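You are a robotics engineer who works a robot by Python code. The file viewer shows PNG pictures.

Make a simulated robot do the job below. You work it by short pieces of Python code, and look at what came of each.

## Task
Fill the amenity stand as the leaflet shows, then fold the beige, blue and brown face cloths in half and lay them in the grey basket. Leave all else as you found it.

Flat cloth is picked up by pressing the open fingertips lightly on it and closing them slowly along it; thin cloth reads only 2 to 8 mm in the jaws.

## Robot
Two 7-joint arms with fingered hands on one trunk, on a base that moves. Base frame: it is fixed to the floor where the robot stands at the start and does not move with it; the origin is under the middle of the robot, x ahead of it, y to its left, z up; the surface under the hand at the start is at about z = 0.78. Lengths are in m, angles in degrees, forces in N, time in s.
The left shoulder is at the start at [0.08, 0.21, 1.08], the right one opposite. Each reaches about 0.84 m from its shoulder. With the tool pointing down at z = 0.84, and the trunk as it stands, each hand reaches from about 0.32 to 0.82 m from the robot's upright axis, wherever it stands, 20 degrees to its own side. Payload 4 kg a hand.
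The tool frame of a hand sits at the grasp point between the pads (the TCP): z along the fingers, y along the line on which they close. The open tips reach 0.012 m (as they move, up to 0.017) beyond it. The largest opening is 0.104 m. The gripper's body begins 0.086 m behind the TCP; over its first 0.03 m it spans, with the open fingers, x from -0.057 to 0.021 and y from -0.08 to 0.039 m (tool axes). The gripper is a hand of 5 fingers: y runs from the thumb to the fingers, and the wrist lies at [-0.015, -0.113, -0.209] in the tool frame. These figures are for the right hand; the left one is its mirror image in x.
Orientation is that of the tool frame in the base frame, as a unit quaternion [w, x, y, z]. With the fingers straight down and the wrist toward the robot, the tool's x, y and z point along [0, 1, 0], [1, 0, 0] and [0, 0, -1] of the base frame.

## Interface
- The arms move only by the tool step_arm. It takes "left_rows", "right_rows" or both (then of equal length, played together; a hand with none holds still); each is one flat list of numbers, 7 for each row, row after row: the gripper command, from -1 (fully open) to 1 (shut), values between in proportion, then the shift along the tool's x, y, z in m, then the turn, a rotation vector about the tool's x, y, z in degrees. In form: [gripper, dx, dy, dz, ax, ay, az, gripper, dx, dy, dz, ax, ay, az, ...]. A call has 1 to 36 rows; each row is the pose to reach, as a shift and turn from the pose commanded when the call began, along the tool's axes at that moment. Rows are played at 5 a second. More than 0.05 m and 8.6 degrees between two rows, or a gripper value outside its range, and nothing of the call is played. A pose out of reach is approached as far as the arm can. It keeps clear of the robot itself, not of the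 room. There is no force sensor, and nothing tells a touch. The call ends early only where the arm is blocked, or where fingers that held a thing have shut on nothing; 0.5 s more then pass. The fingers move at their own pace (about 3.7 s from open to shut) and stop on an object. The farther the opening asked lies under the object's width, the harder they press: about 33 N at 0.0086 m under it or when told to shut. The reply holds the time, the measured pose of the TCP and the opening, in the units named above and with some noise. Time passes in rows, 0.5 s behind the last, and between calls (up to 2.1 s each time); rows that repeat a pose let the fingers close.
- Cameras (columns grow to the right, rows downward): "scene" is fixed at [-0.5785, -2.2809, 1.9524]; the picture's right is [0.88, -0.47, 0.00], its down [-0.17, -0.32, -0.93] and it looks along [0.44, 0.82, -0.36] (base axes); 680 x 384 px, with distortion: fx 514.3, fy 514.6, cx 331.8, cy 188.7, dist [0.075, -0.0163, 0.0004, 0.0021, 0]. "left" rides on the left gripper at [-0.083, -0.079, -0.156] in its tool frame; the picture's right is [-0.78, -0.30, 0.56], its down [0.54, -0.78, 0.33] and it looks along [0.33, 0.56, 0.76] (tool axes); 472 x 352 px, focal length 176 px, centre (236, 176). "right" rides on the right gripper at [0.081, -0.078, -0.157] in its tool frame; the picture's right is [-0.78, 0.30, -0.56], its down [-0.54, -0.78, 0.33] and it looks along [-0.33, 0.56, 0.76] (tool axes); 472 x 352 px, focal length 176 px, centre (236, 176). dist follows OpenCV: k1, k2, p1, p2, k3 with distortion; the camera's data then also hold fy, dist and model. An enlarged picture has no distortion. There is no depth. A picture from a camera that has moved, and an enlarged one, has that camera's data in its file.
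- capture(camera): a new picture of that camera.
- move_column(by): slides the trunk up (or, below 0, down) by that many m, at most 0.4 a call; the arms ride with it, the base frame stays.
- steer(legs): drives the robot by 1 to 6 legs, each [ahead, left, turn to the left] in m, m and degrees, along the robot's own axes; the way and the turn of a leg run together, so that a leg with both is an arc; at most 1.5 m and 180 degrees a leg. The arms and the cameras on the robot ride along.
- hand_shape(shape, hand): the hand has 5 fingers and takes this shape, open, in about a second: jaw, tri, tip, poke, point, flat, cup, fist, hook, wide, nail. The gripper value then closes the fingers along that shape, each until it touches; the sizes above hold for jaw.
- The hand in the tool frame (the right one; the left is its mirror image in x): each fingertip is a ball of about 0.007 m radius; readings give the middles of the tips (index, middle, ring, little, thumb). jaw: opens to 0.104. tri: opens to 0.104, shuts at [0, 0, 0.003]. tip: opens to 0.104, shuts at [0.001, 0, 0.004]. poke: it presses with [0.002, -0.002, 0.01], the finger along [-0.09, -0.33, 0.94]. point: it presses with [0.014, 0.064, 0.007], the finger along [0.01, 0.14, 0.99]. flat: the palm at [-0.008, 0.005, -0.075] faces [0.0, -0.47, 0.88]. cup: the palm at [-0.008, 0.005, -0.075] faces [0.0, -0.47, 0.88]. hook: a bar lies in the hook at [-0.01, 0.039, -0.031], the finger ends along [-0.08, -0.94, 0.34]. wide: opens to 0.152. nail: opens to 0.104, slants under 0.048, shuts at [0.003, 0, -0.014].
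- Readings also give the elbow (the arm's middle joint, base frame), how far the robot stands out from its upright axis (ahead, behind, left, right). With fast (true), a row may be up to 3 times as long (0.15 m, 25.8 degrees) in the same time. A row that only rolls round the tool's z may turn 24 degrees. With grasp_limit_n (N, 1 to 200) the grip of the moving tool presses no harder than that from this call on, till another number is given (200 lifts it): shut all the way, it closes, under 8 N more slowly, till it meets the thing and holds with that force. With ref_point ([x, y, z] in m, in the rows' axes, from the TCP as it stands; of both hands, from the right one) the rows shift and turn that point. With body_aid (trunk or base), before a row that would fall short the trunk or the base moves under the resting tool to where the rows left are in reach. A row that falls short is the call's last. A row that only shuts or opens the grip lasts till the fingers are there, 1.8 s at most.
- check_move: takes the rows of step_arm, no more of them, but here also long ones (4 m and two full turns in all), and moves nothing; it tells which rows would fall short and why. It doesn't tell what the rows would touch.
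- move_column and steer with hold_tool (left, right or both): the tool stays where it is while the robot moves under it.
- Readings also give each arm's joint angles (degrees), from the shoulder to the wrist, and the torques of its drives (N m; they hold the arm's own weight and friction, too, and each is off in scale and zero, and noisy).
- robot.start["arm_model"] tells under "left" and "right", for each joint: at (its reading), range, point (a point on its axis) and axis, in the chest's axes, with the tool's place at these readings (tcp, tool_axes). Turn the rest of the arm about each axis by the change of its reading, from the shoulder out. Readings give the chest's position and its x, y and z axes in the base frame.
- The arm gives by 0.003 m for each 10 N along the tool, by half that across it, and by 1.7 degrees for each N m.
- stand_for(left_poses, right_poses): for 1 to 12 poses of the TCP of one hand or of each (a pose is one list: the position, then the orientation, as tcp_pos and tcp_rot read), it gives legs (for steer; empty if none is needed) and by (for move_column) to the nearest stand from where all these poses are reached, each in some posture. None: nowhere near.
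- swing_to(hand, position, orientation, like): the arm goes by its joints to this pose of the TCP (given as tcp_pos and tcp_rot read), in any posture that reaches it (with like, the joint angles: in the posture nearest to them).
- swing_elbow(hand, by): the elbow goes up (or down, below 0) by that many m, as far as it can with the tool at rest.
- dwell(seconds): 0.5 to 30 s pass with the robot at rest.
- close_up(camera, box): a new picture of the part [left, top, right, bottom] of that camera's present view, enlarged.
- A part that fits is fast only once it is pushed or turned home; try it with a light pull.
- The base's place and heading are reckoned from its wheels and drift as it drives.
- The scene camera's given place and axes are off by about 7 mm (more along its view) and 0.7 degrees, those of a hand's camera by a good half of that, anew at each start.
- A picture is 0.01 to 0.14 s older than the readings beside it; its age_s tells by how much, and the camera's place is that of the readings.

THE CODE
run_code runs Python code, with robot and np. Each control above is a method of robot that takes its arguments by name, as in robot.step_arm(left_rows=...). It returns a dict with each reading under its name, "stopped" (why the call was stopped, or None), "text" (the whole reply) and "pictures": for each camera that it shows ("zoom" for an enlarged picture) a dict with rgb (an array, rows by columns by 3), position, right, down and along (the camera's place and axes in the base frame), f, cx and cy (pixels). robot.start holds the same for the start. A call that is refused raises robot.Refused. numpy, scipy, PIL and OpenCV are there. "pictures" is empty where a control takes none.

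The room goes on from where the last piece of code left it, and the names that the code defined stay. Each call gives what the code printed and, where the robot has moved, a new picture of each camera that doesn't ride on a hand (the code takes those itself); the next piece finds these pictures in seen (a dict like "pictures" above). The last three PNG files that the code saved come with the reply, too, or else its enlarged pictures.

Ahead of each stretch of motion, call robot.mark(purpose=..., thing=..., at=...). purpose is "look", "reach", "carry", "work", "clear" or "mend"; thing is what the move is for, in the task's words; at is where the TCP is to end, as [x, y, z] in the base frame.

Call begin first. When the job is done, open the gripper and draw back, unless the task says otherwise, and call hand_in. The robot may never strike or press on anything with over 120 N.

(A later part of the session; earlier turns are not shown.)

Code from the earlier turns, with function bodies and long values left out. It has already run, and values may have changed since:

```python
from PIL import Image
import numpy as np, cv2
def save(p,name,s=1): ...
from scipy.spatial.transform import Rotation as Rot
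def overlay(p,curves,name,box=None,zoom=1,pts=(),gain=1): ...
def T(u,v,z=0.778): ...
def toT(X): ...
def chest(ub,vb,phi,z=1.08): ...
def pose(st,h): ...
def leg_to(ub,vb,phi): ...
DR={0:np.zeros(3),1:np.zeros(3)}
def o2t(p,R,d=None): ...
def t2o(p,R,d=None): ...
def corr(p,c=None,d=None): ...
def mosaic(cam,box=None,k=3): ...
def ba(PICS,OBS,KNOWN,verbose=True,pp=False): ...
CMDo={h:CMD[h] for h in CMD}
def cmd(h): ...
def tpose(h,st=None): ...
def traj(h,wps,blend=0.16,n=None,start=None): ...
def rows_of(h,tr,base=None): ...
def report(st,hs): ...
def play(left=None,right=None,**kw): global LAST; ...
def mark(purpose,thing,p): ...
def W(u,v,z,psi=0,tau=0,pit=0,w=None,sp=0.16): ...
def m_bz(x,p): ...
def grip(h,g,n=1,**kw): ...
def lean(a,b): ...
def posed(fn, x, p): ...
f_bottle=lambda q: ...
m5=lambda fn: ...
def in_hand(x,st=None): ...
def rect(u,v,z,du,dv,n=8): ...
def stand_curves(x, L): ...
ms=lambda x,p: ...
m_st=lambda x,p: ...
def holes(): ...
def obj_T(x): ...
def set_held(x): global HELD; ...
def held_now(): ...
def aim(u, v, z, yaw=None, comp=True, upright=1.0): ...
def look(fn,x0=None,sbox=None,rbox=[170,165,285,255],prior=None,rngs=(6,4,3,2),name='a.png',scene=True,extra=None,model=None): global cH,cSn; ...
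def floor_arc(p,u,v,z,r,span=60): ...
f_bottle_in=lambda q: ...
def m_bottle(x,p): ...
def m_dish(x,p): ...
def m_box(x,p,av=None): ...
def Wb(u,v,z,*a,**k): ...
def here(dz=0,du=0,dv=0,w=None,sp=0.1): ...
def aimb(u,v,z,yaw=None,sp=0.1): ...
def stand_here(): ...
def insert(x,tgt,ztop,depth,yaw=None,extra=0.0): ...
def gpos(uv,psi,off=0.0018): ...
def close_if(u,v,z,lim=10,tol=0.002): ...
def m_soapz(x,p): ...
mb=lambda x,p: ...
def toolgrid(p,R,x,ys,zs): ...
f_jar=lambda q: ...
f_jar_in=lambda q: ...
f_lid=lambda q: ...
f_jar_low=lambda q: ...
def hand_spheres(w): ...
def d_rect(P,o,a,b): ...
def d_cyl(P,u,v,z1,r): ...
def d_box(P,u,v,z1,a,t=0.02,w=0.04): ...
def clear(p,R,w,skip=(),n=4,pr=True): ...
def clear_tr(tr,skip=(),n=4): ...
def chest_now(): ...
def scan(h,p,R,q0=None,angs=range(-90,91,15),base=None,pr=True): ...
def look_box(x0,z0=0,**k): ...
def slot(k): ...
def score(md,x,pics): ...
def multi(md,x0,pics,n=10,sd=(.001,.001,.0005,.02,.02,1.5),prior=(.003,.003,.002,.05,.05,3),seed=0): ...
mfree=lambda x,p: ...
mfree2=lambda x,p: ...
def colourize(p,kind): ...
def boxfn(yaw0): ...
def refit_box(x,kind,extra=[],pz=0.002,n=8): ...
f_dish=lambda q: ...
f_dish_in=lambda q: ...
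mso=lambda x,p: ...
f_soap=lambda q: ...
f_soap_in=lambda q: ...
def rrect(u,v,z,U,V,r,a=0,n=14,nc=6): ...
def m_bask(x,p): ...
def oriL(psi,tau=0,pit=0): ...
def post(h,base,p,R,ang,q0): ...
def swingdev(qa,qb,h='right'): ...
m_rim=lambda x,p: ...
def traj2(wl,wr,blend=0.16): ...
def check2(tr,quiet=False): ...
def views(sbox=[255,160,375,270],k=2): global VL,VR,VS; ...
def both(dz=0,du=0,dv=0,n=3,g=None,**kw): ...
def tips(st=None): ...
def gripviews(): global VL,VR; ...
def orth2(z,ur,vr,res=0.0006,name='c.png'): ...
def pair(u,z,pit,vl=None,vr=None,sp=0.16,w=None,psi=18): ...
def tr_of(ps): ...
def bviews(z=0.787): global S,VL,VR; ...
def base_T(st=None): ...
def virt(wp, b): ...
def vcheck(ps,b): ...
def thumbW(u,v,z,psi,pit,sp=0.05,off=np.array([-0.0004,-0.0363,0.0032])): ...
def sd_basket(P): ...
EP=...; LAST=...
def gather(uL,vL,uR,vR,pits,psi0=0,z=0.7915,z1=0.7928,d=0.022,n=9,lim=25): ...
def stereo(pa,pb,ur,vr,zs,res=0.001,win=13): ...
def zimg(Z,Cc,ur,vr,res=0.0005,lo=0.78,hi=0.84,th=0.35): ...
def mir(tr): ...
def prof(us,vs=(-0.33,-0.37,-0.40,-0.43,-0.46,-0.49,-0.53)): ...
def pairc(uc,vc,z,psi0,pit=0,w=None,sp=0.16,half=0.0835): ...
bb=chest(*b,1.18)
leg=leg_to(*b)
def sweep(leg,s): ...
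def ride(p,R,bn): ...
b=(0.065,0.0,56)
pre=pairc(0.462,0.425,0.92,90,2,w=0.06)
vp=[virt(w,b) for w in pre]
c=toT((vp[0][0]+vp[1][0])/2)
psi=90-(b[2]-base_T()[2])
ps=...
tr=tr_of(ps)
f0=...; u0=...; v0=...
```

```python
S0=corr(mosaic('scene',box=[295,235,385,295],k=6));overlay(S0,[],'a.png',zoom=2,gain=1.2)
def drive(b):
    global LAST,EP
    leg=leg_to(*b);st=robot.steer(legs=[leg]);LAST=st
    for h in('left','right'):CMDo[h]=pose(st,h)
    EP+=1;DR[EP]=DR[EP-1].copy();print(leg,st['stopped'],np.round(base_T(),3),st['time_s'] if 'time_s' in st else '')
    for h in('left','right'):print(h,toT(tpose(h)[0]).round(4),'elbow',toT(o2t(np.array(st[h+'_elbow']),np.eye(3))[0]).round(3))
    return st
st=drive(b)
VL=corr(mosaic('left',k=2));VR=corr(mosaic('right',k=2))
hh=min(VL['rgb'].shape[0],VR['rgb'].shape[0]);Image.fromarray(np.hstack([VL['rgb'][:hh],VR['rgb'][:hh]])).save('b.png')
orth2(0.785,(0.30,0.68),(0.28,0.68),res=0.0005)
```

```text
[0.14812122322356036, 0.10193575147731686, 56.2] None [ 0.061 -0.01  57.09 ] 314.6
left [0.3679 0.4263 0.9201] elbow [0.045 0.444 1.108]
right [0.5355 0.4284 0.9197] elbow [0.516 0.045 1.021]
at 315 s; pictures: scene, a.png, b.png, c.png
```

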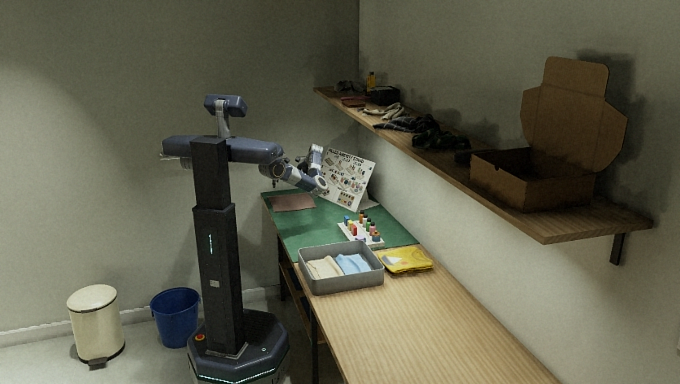

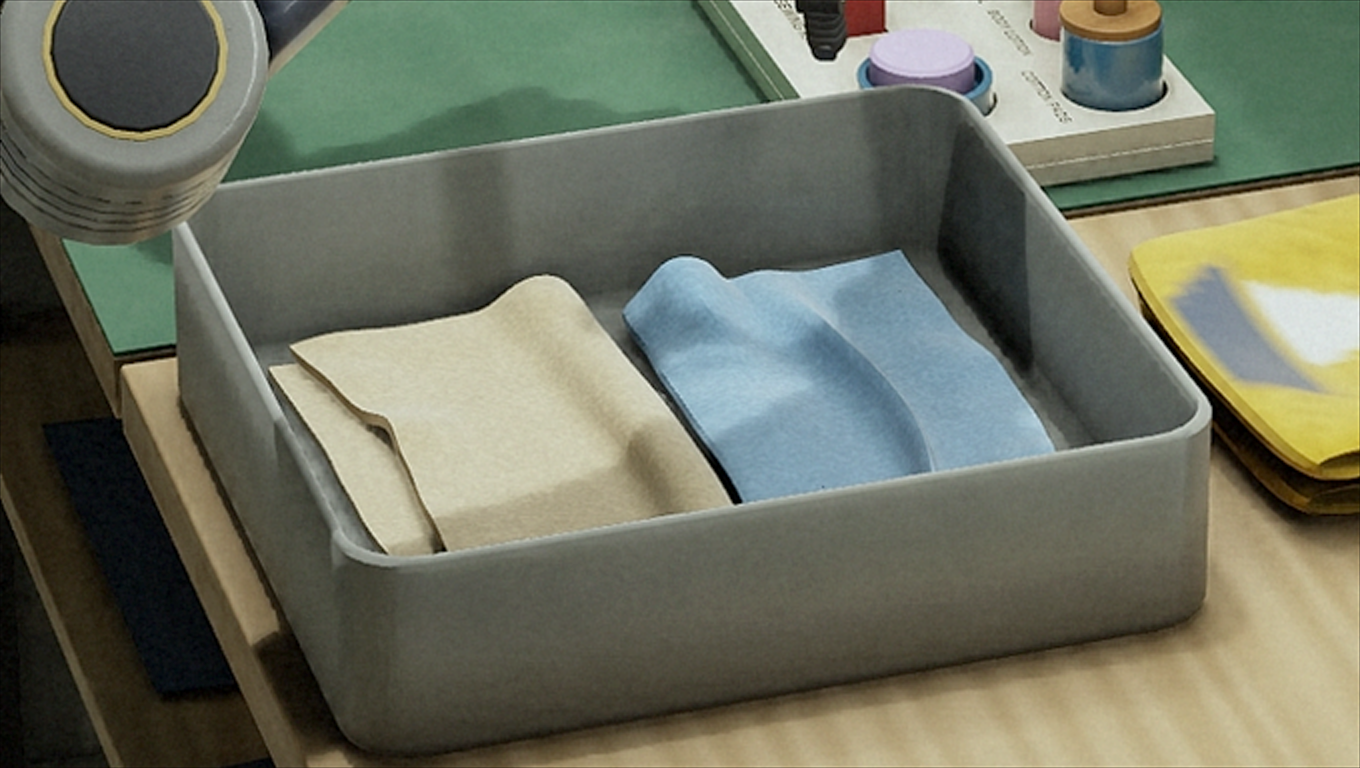

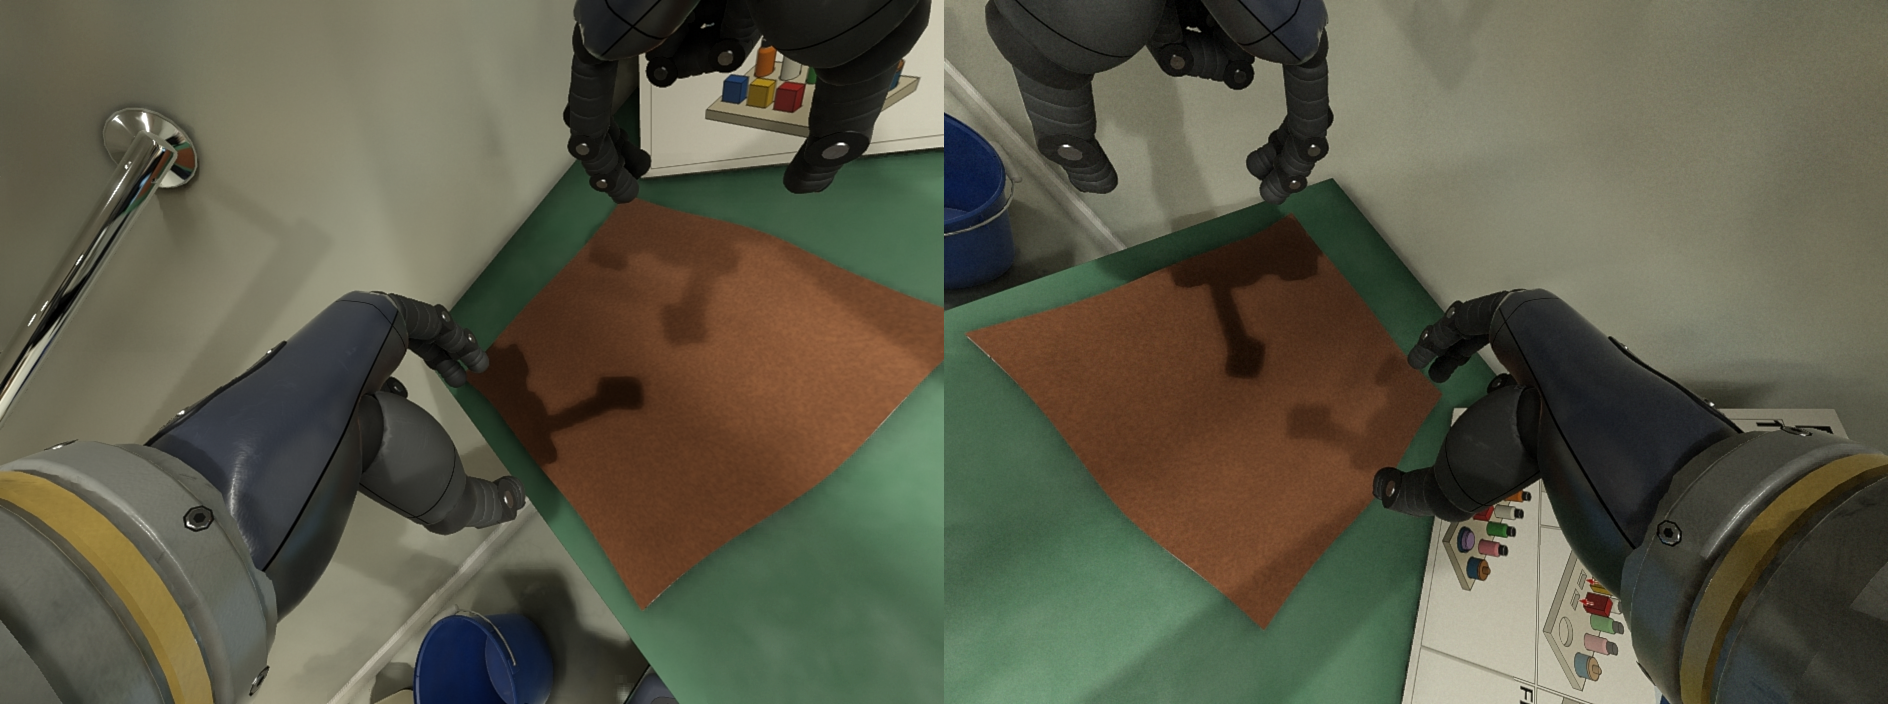

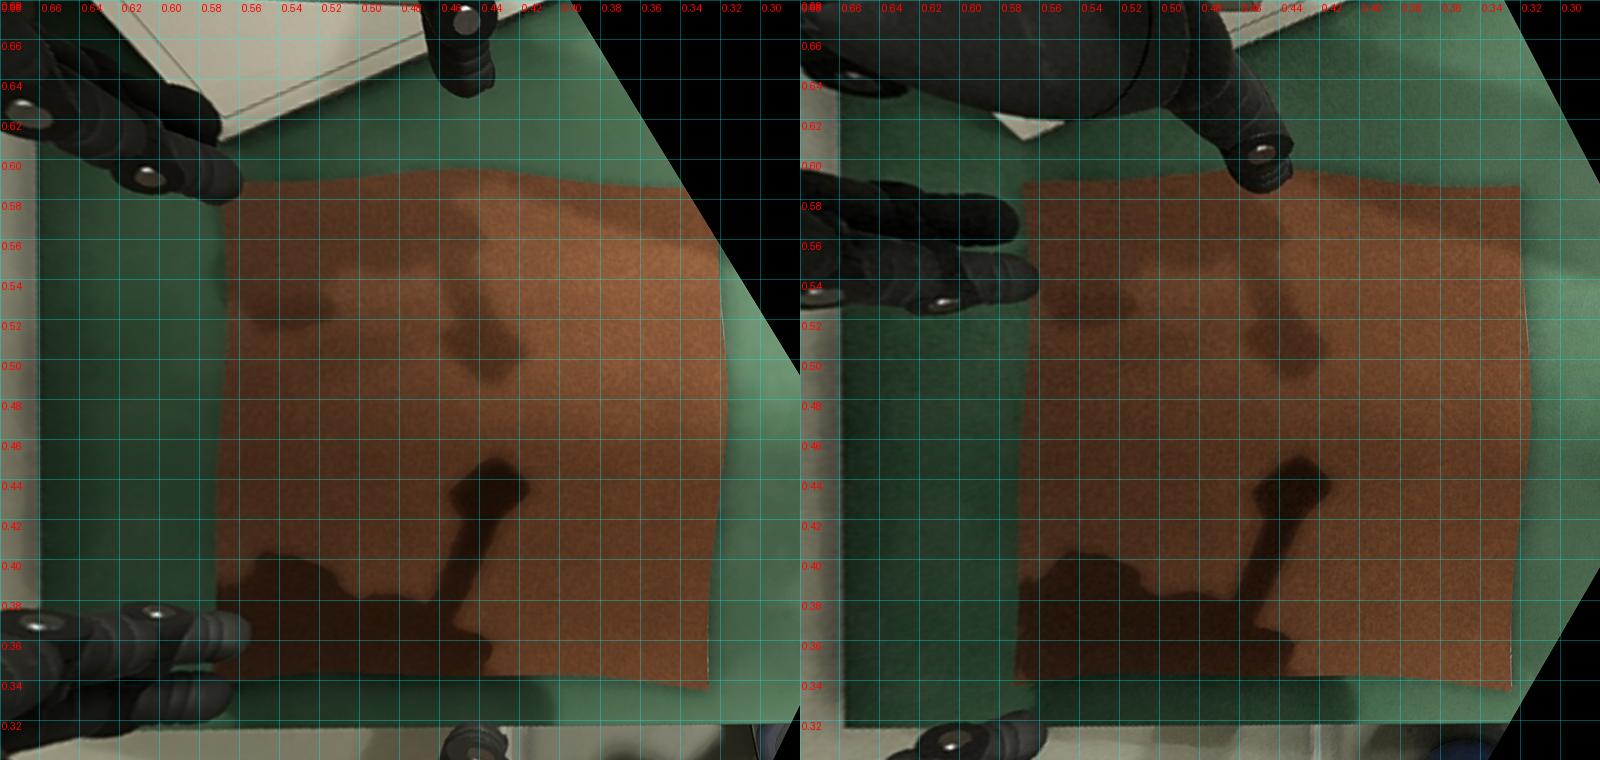

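```python
mark('reach','brown face cloth',T(0.553,0.443,0.7915))
tr=traj2([W(0.385,0.448,0.825,72,0,0,sp=0.13),W(0.386,0.449,0.7915,72,0,-0.1,sp=0.06)],[W(0.552,0.442,0.825,108,0,0,sp=0.13),W(0.553,0.443,0.7915,108,0,0.2,sp=0.06)])
if check2(tr):
    st=play(**tr,grasp_limit_n=25);tips();print(st['left_fingertips'],st['right_fingertips']);gripviews()
```

```text
['every row is in reach']
left t 317.2 tcpT [0.3856 0.449  0.794 ] err mm [-0.4 -0.   2.5] deg [-0.16 -0.22 -0.24] w 0.0599 q [2.7, 65.1, -92.6, 68.2, 29.5, -77.0, 92.0] elbowT [0.05 0.43 1.06]
right t 317.2 tcpT [0.5523 0.4436 0.7943] err mm [-0.7  0.6  2.8] deg [-0.03 -0.01 -0.33] w 0.0594 q [24.9, 54.5, -49.9, 46.2, 66.1, -62.3, -50.0] elbowT [0.49 0.07 1.  ]
left [[0.4047, 0.4815, 0.7904], [0.3886, 0.4876, 0.7903], [0.373, 0.4123, 0.7913]] [-0.96, 9.33, 3.67, 1.95, -0.37, 0.1, 0.27]
right [[0.5322, 0.4741, 0.7903], [0.5481, 0.4809, 0.7904], [0.564, 0.4078, 0.7912]] [-0.19, 11.71, 1.61, 2.99, 0.13, 0.58, -0.1]
[[-0.0083, 0.0368, 0.0037], [0.0089, 0.0377, 0.0037], [0.0254, -0.0075, -0.055], [0.0369, -0.0081, -0.0623], [0.0008, -0.0388, 0.0027]] [[0.0095, 0.0352, 0.0041], [-0.0078, 0.0367, 0.004], [-0.0253, -0.0068, -0.0554], [-0.0358, -0.0079, -0.061], [0.0002, -0.0377, 0.0029]]
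at 317 s; pictures: scene, a.png, b.png
```

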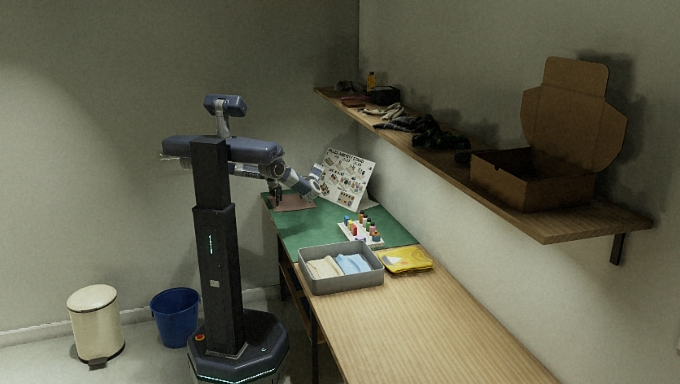

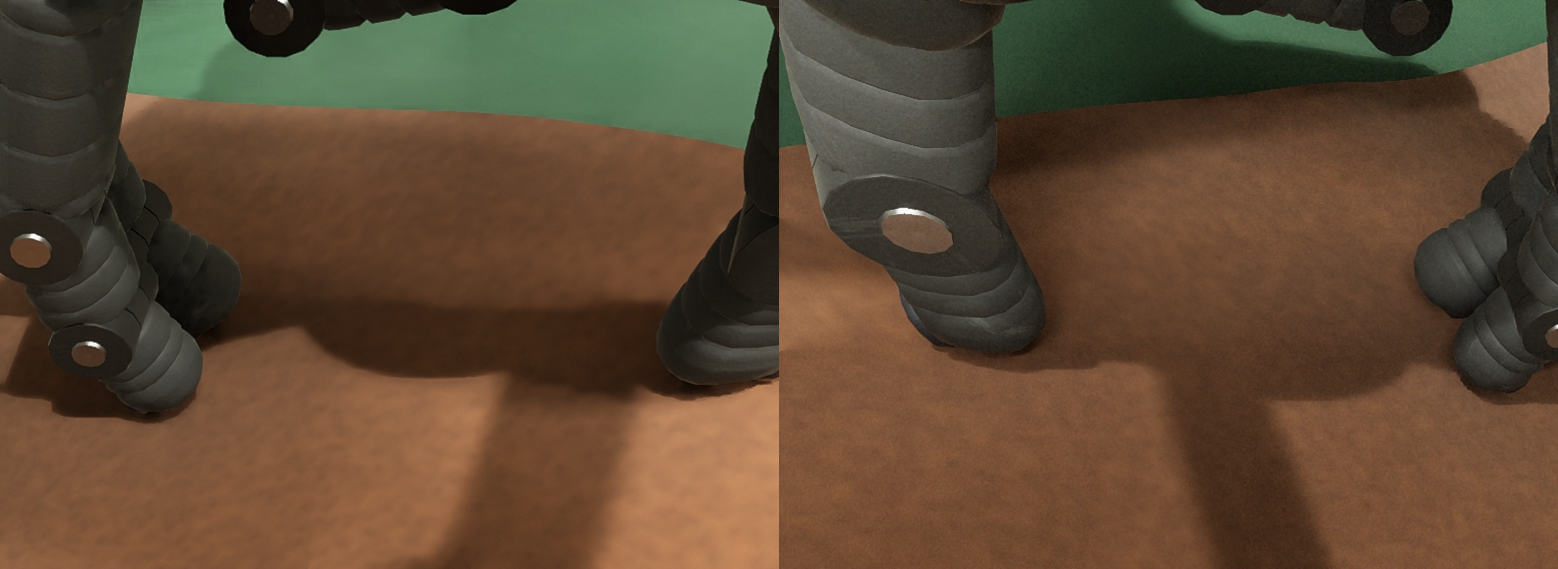

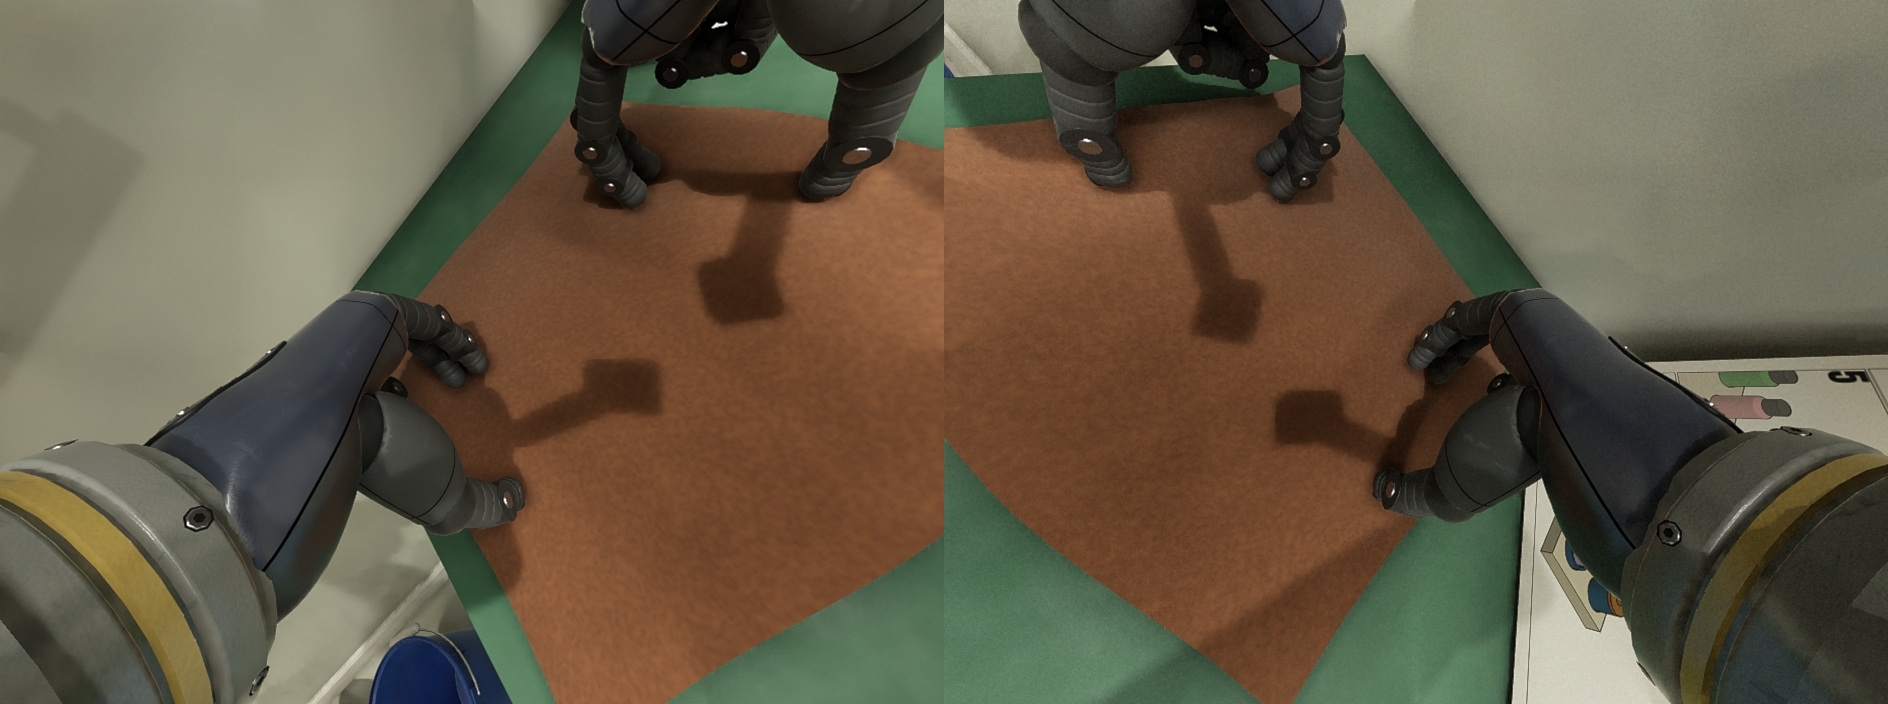

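```python
mark('work','brown face cloth',T(0.553,0.465,0.7928))
st=gather(0.386,0.449,0.553,0.443,(0.4,0.7),psi0=90);tips();print(st['left_fingertips'],st['right_fingertips'])
_=robot.capture(camera='left');gripviews();orth2(0.786,(0.31,0.63),(0.29,0.62))
```

```text
left t 319.7 tcpT [0.3878 0.4723 0.7951] err mm [1.8 1.3 2.3] deg [-0.24 -0.19  0.12] w 0.0164 q [3.5, 65.5, -92.0, 65.8, 29.5, -74.6, 89.3] elbowT [0.05 0.43 1.06]
right t 319.7 tcpT [0.5519 0.467  0.7948] err mm [-1.1  2.   2. ] deg [ 0.01 -0.04  0.02] w 0.0223 q [20.3, 57.3, -48.3, 39.6, 67.7, -60.3, -51.5] elbowT [0.49 0.09 1.01]
left [[0.3975, 0.474, 0.7907], [0.3812, 0.4823, 0.7897], [0.3788, 0.4439, 0.7918]] [-0.69, 8.32, 2.93, 2.46, 0.23, -0.7, 0.0]
right [[0.5426, 0.4645, 0.7903], [0.5581, 0.475, 0.7908], [0.5631, 0.4286, 0.7907]] [1.93, 13.31, 1.48, 2.92, -0.42, 0.62, -0.09]
[[-0.0087, 0.0046, 0.0045], [0.0094, 0.0074, 0.0055], [0.0254, -0.0075, -0.055], [0.0369, -0.0081, -0.0623], [-0.0003, -0.0298, 0.003]] [[0.0096, 0.0004, 0.0045], [-0.0083, 0.0056, 0.0041], [-0.0253, -0.0068, -0.0554], [-0.0358, -0.0079, -0.061], [0.0012, -0.0401, 0.0036]]
at 321 s; pictures: scene, a.png, b.png, c.png
```

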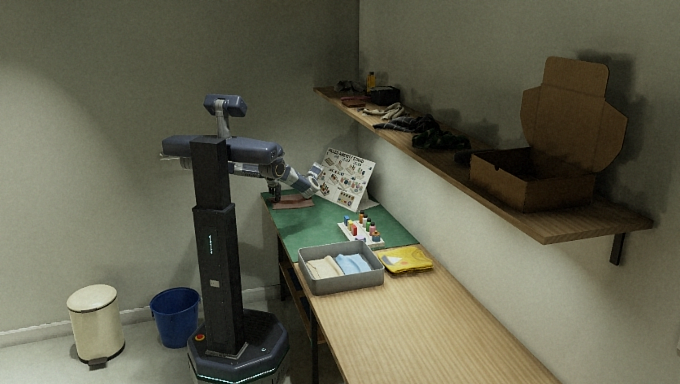

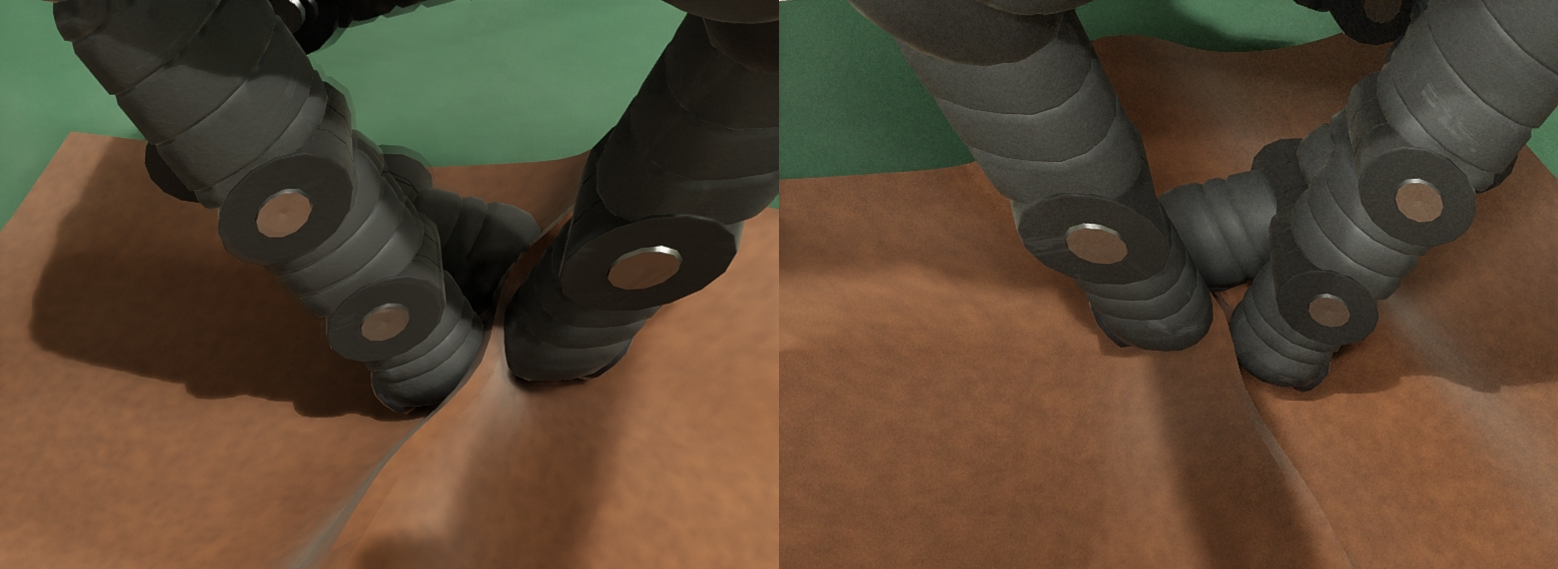

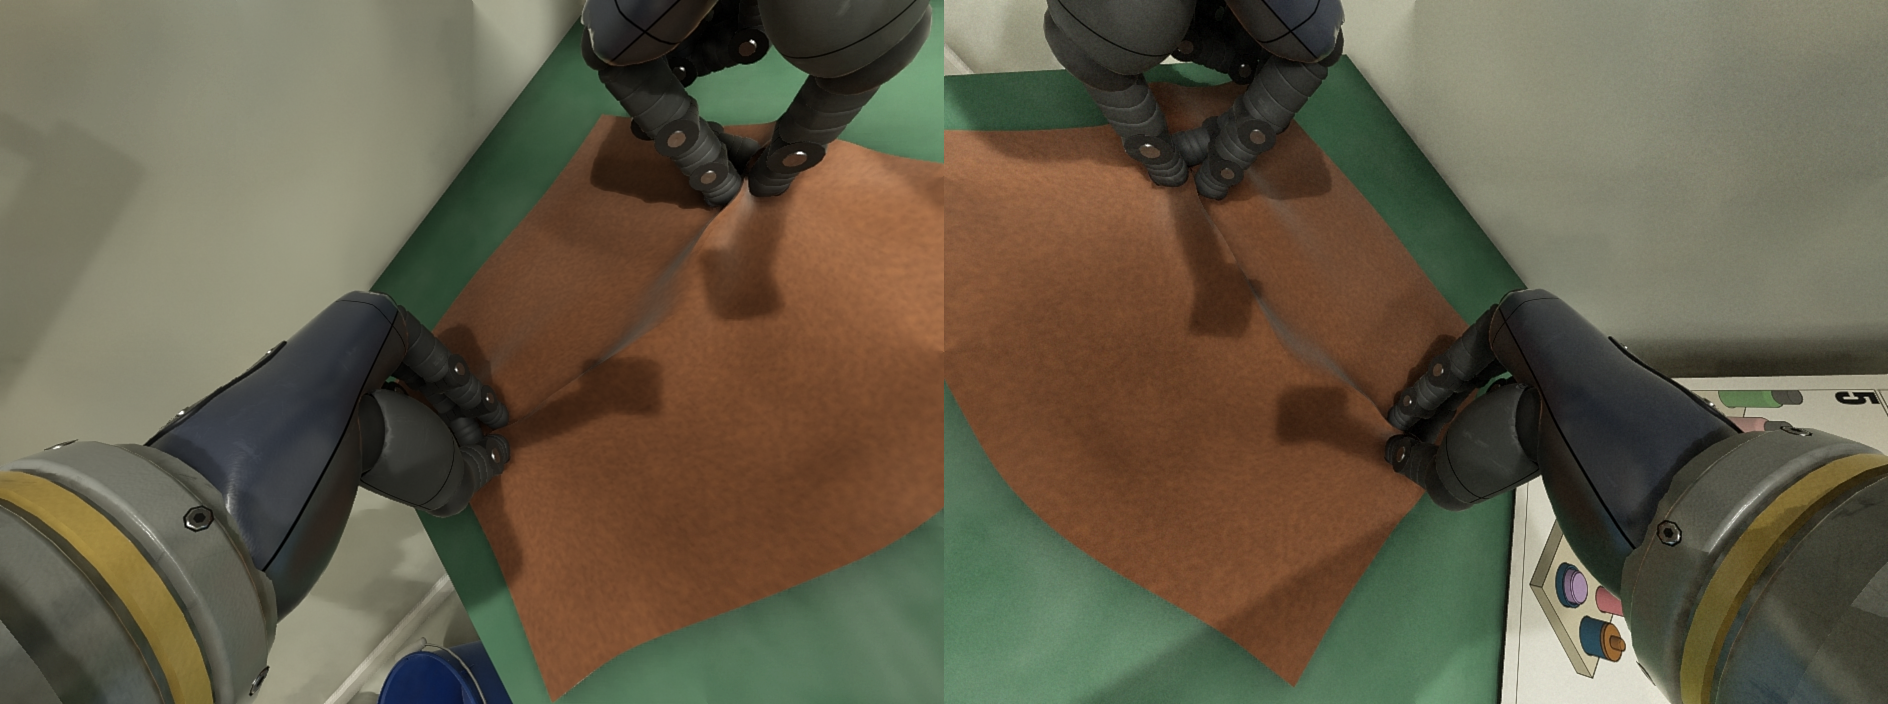

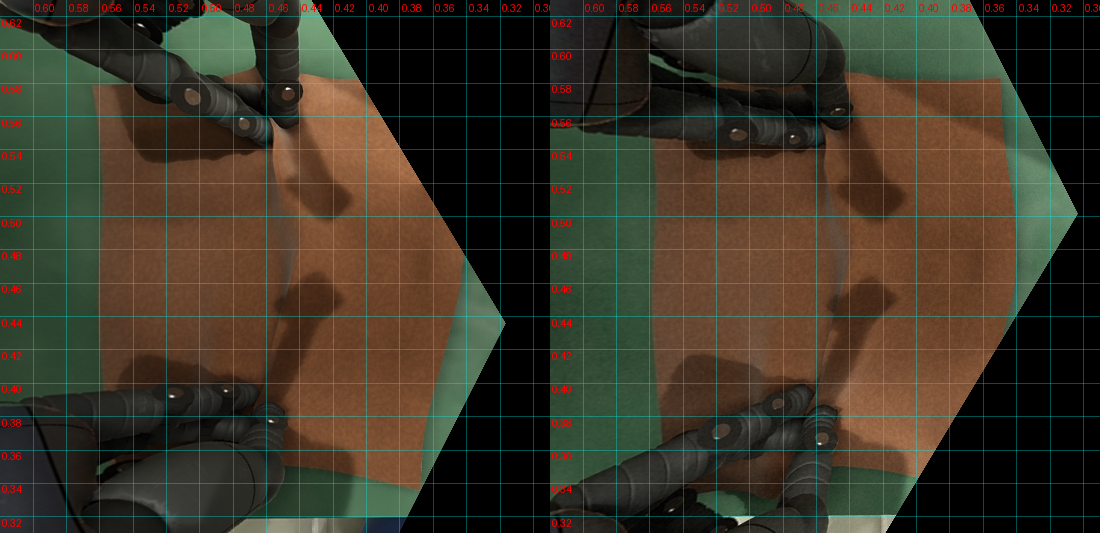

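```python
mark('work','brown face cloth',T(0.553,0.462,0.835))
tr=traj2([W(0.386,0.468,0.835,72,0,2,sp=0.05)],[W(0.553,0.462,0.835,108,0,2,sp=0.05)])
st=play(**tr,grasp_limit_n=14);tips();print(st['left_fingertips'],st['right_fingertips']);gripviews();orth2(0.786,(0.31,0.63),(0.29,0.62))
```

```text
left t 322.5 tcpT [0.3858 0.4682 0.8351] err mm [-0.2  0.2  0.1] deg [-0.03 -0.06  0.23] w 0.0 q [4.8, 69.4, -91.3, 71.7, 31.2, -79.9, 89.7] elbowT [0.04 0.44 1.08]
right t 322.5 tcpT [0.553  0.4619 0.8347] err mm [-0.  -0.1 -0.3] deg [ 0.06 -0.22  0.01] w 0.0004 q [24.1, 58.5, -49.8, 47.3, 67.8, -64.1, -46.8] elbowT [0.5  0.07 1.01]
left [[0.3933, 0.4637, 0.8322], [0.3744, 0.4643, 0.8337], [0.3821, 0.4526, 0.8323]] [-1.77, 12.26, 5.33, 2.24, -0.69, -0.04, 0.19]
right [[0.5477, 0.4568, 0.8322], [0.564, 0.459, 0.8336], [0.5584, 0.4432, 0.8322]] [-0.2, 15.52, 2.96, 4.02, 0.4, 0.91, -0.14]
[[-0.0085, -0.0021, 0.0028], [0.0096, -0.0074, 0.0011], [0.0247, -0.0051, -0.0648], [0.0376, -0.0063, -0.0701], [-0.0013, -0.0161, 0.0022]] [[0.0066, -0.0034, 0.0024], [-0.0096, -0.0062, 0.0009], [-0.0249, -0.0037, -0.0661], [-0.0373, -0.0047, -0.0694], [0.0006, -0.0196, 0.0018]]
at 322 s; pictures: scene, a.png, b.png, c.png
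```

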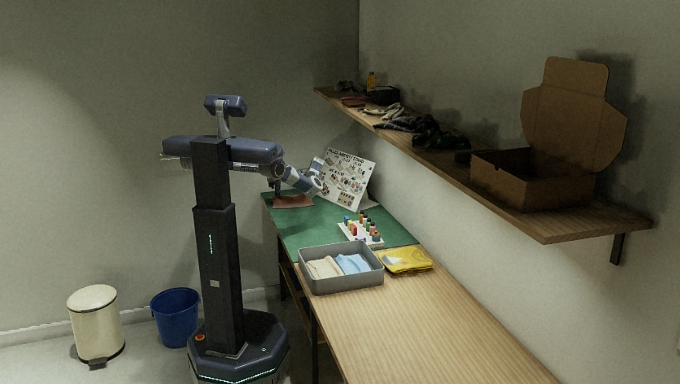

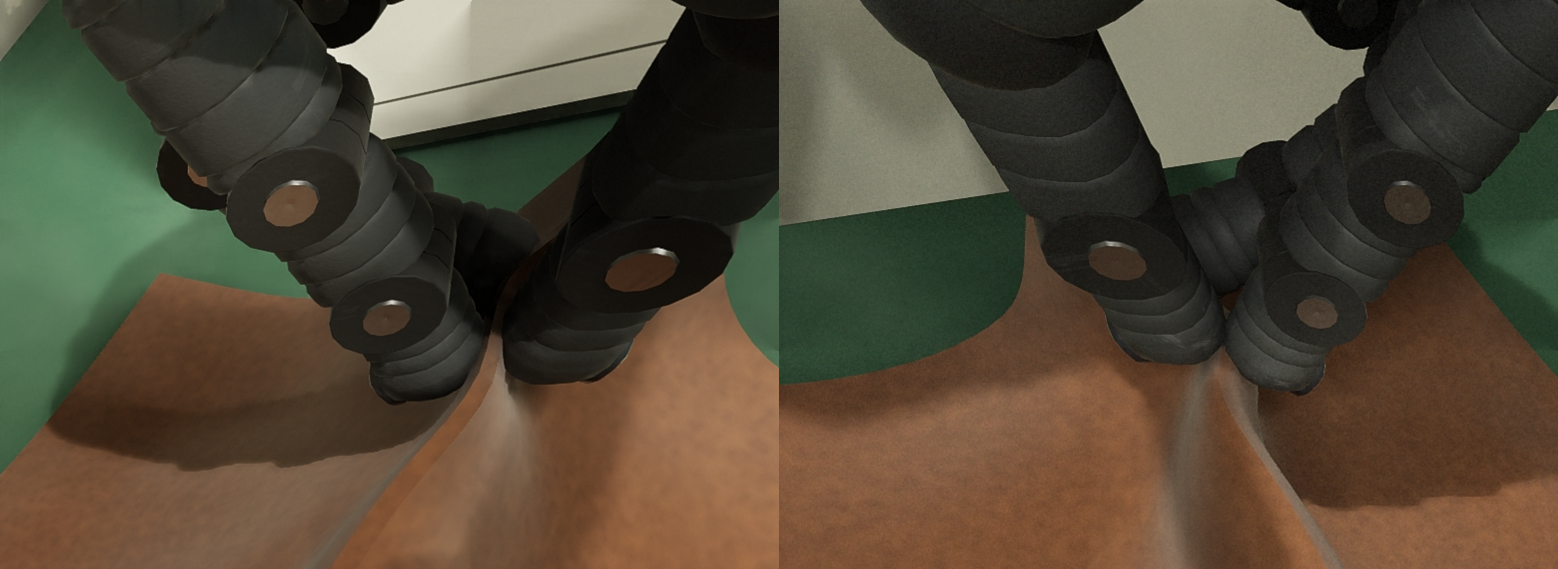

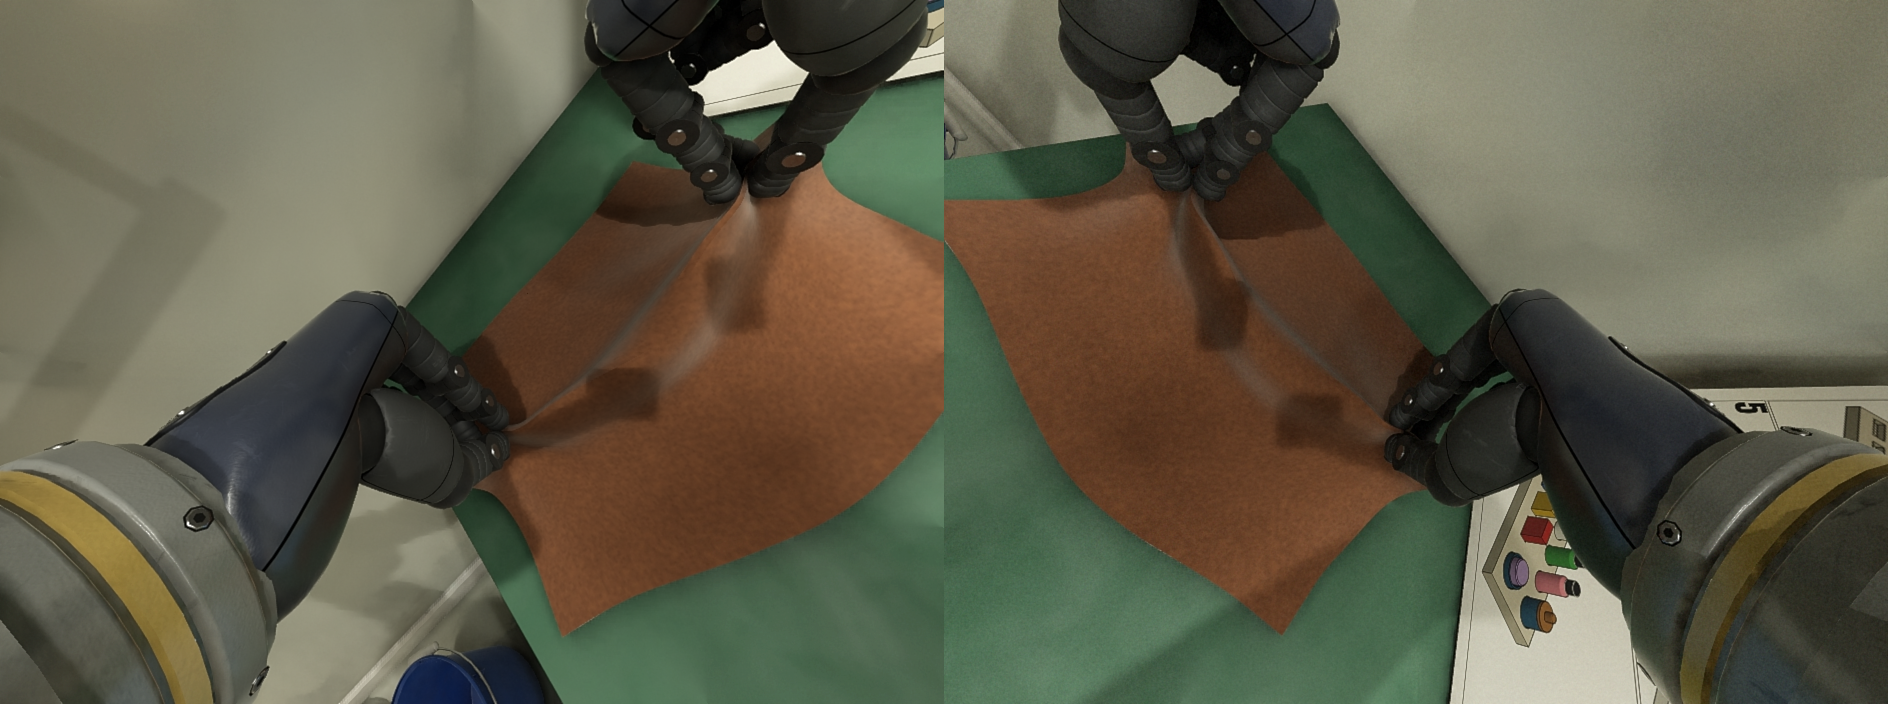

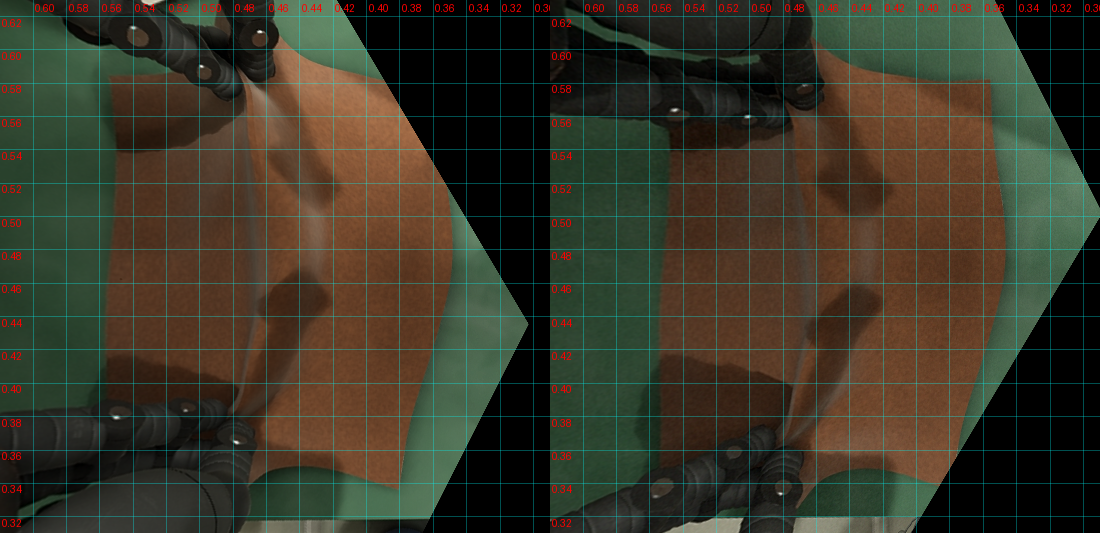

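```python
ps=[pairc(0.468,0.458,0.90,89,4,sp=0.09),pairc(0.445,0.385,1.0,78,10,sp=0.12)]
tr=tr_of(ps);print(len(tr['left']))
for i,h in enumerate(('left','right')):scan(h,ps[-1][i][0],ps[-1][i][1],angs=[70,85] if h=='left' else [-40,-60])
if check2(tr):
    mark('work','brown face cloth',ps[-1][1][0])
    st=play(**tr);tips();print(st['left_fingertips'],st['right_fingertips']);gripviews()
    S=corr(mosaic('scene',box=[250,150,340,230],k=6));save(S,'c.png',2)
```

```text
13
70 [   7.   76.  -76.   98.   29. -101.   79.] elbow [0.04 0.44 1.1 ] miss 0.000 0.000
85 [  9.  87. -86.  98.  40. -95.  88.] elbow [0.03 0.46 1.16] miss 0.000 0.000
-40 [ 45.  58. -50.  92.  64. -79. -14.] elbow [ 0.53 -0.02  1.01] miss 0.000 0.000
-60 [ 53.  70. -67.  92.  76. -65.  -9.] elbow [ 0.56 -0.05  1.07] miss 0.000 0.000
['every row is in reach']
left t 325.5 tcpT [0.3634 0.403  0.9999] err mm [ 0.1  0.6 -0.1] deg [ 0.26 -0.08 -0.16] w 0.0 q [8.5, 84.3, -83.2, 98.3, 38.1, -96.8, 86.2] elbowT [0.03 0.46 1.15]
right t 325.5 tcpT [0.5264 0.3675 0.9997] err mm [-0.3 -0.1 -0.3] deg [ 0.23 -0.08 -0.04] w 0.0005 q [43.7, 56.1, -46.7, 92.2, 61.9, -81.0, -15.3] elbowT [ 0.52 -0.01  1.  ]
left [[0.37, 0.3974, 0.9968], [0.3504, 0.4016, 0.9988], [0.3584, 0.3894, 0.9946]] [-1.69, 10.84, 5.96, 0.77, -0.83, 0.03, 0.18]
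right [[0.5201, 0.3639, 0.9967], [0.536, 0.3638, 0.9979], [0.5278, 0.3486, 0.9946]] [0.06, 12.17, 3.61, 2.53, 0.16, 1.27, -0.09]
[[-0.0085, -0.0021, 0.0028], [0.0106, -0.0077, -0.0002], [0.0247, -0.0051, -0.0648], [0.0376, -0.0063, -0.0701], [-0.0024, -0.015, 0.0028]] [[0.0066, -0.0034, 0.0024], [-0.0092, -0.005, 0.001], [-0.0249, -0.0037, -0.0661], [-0.0373, -0.0047, -0.0694], [0.0006, -0.0196, 0.0018]]
at 326 s; pictures: scene, a.png, b.png, c.png
```

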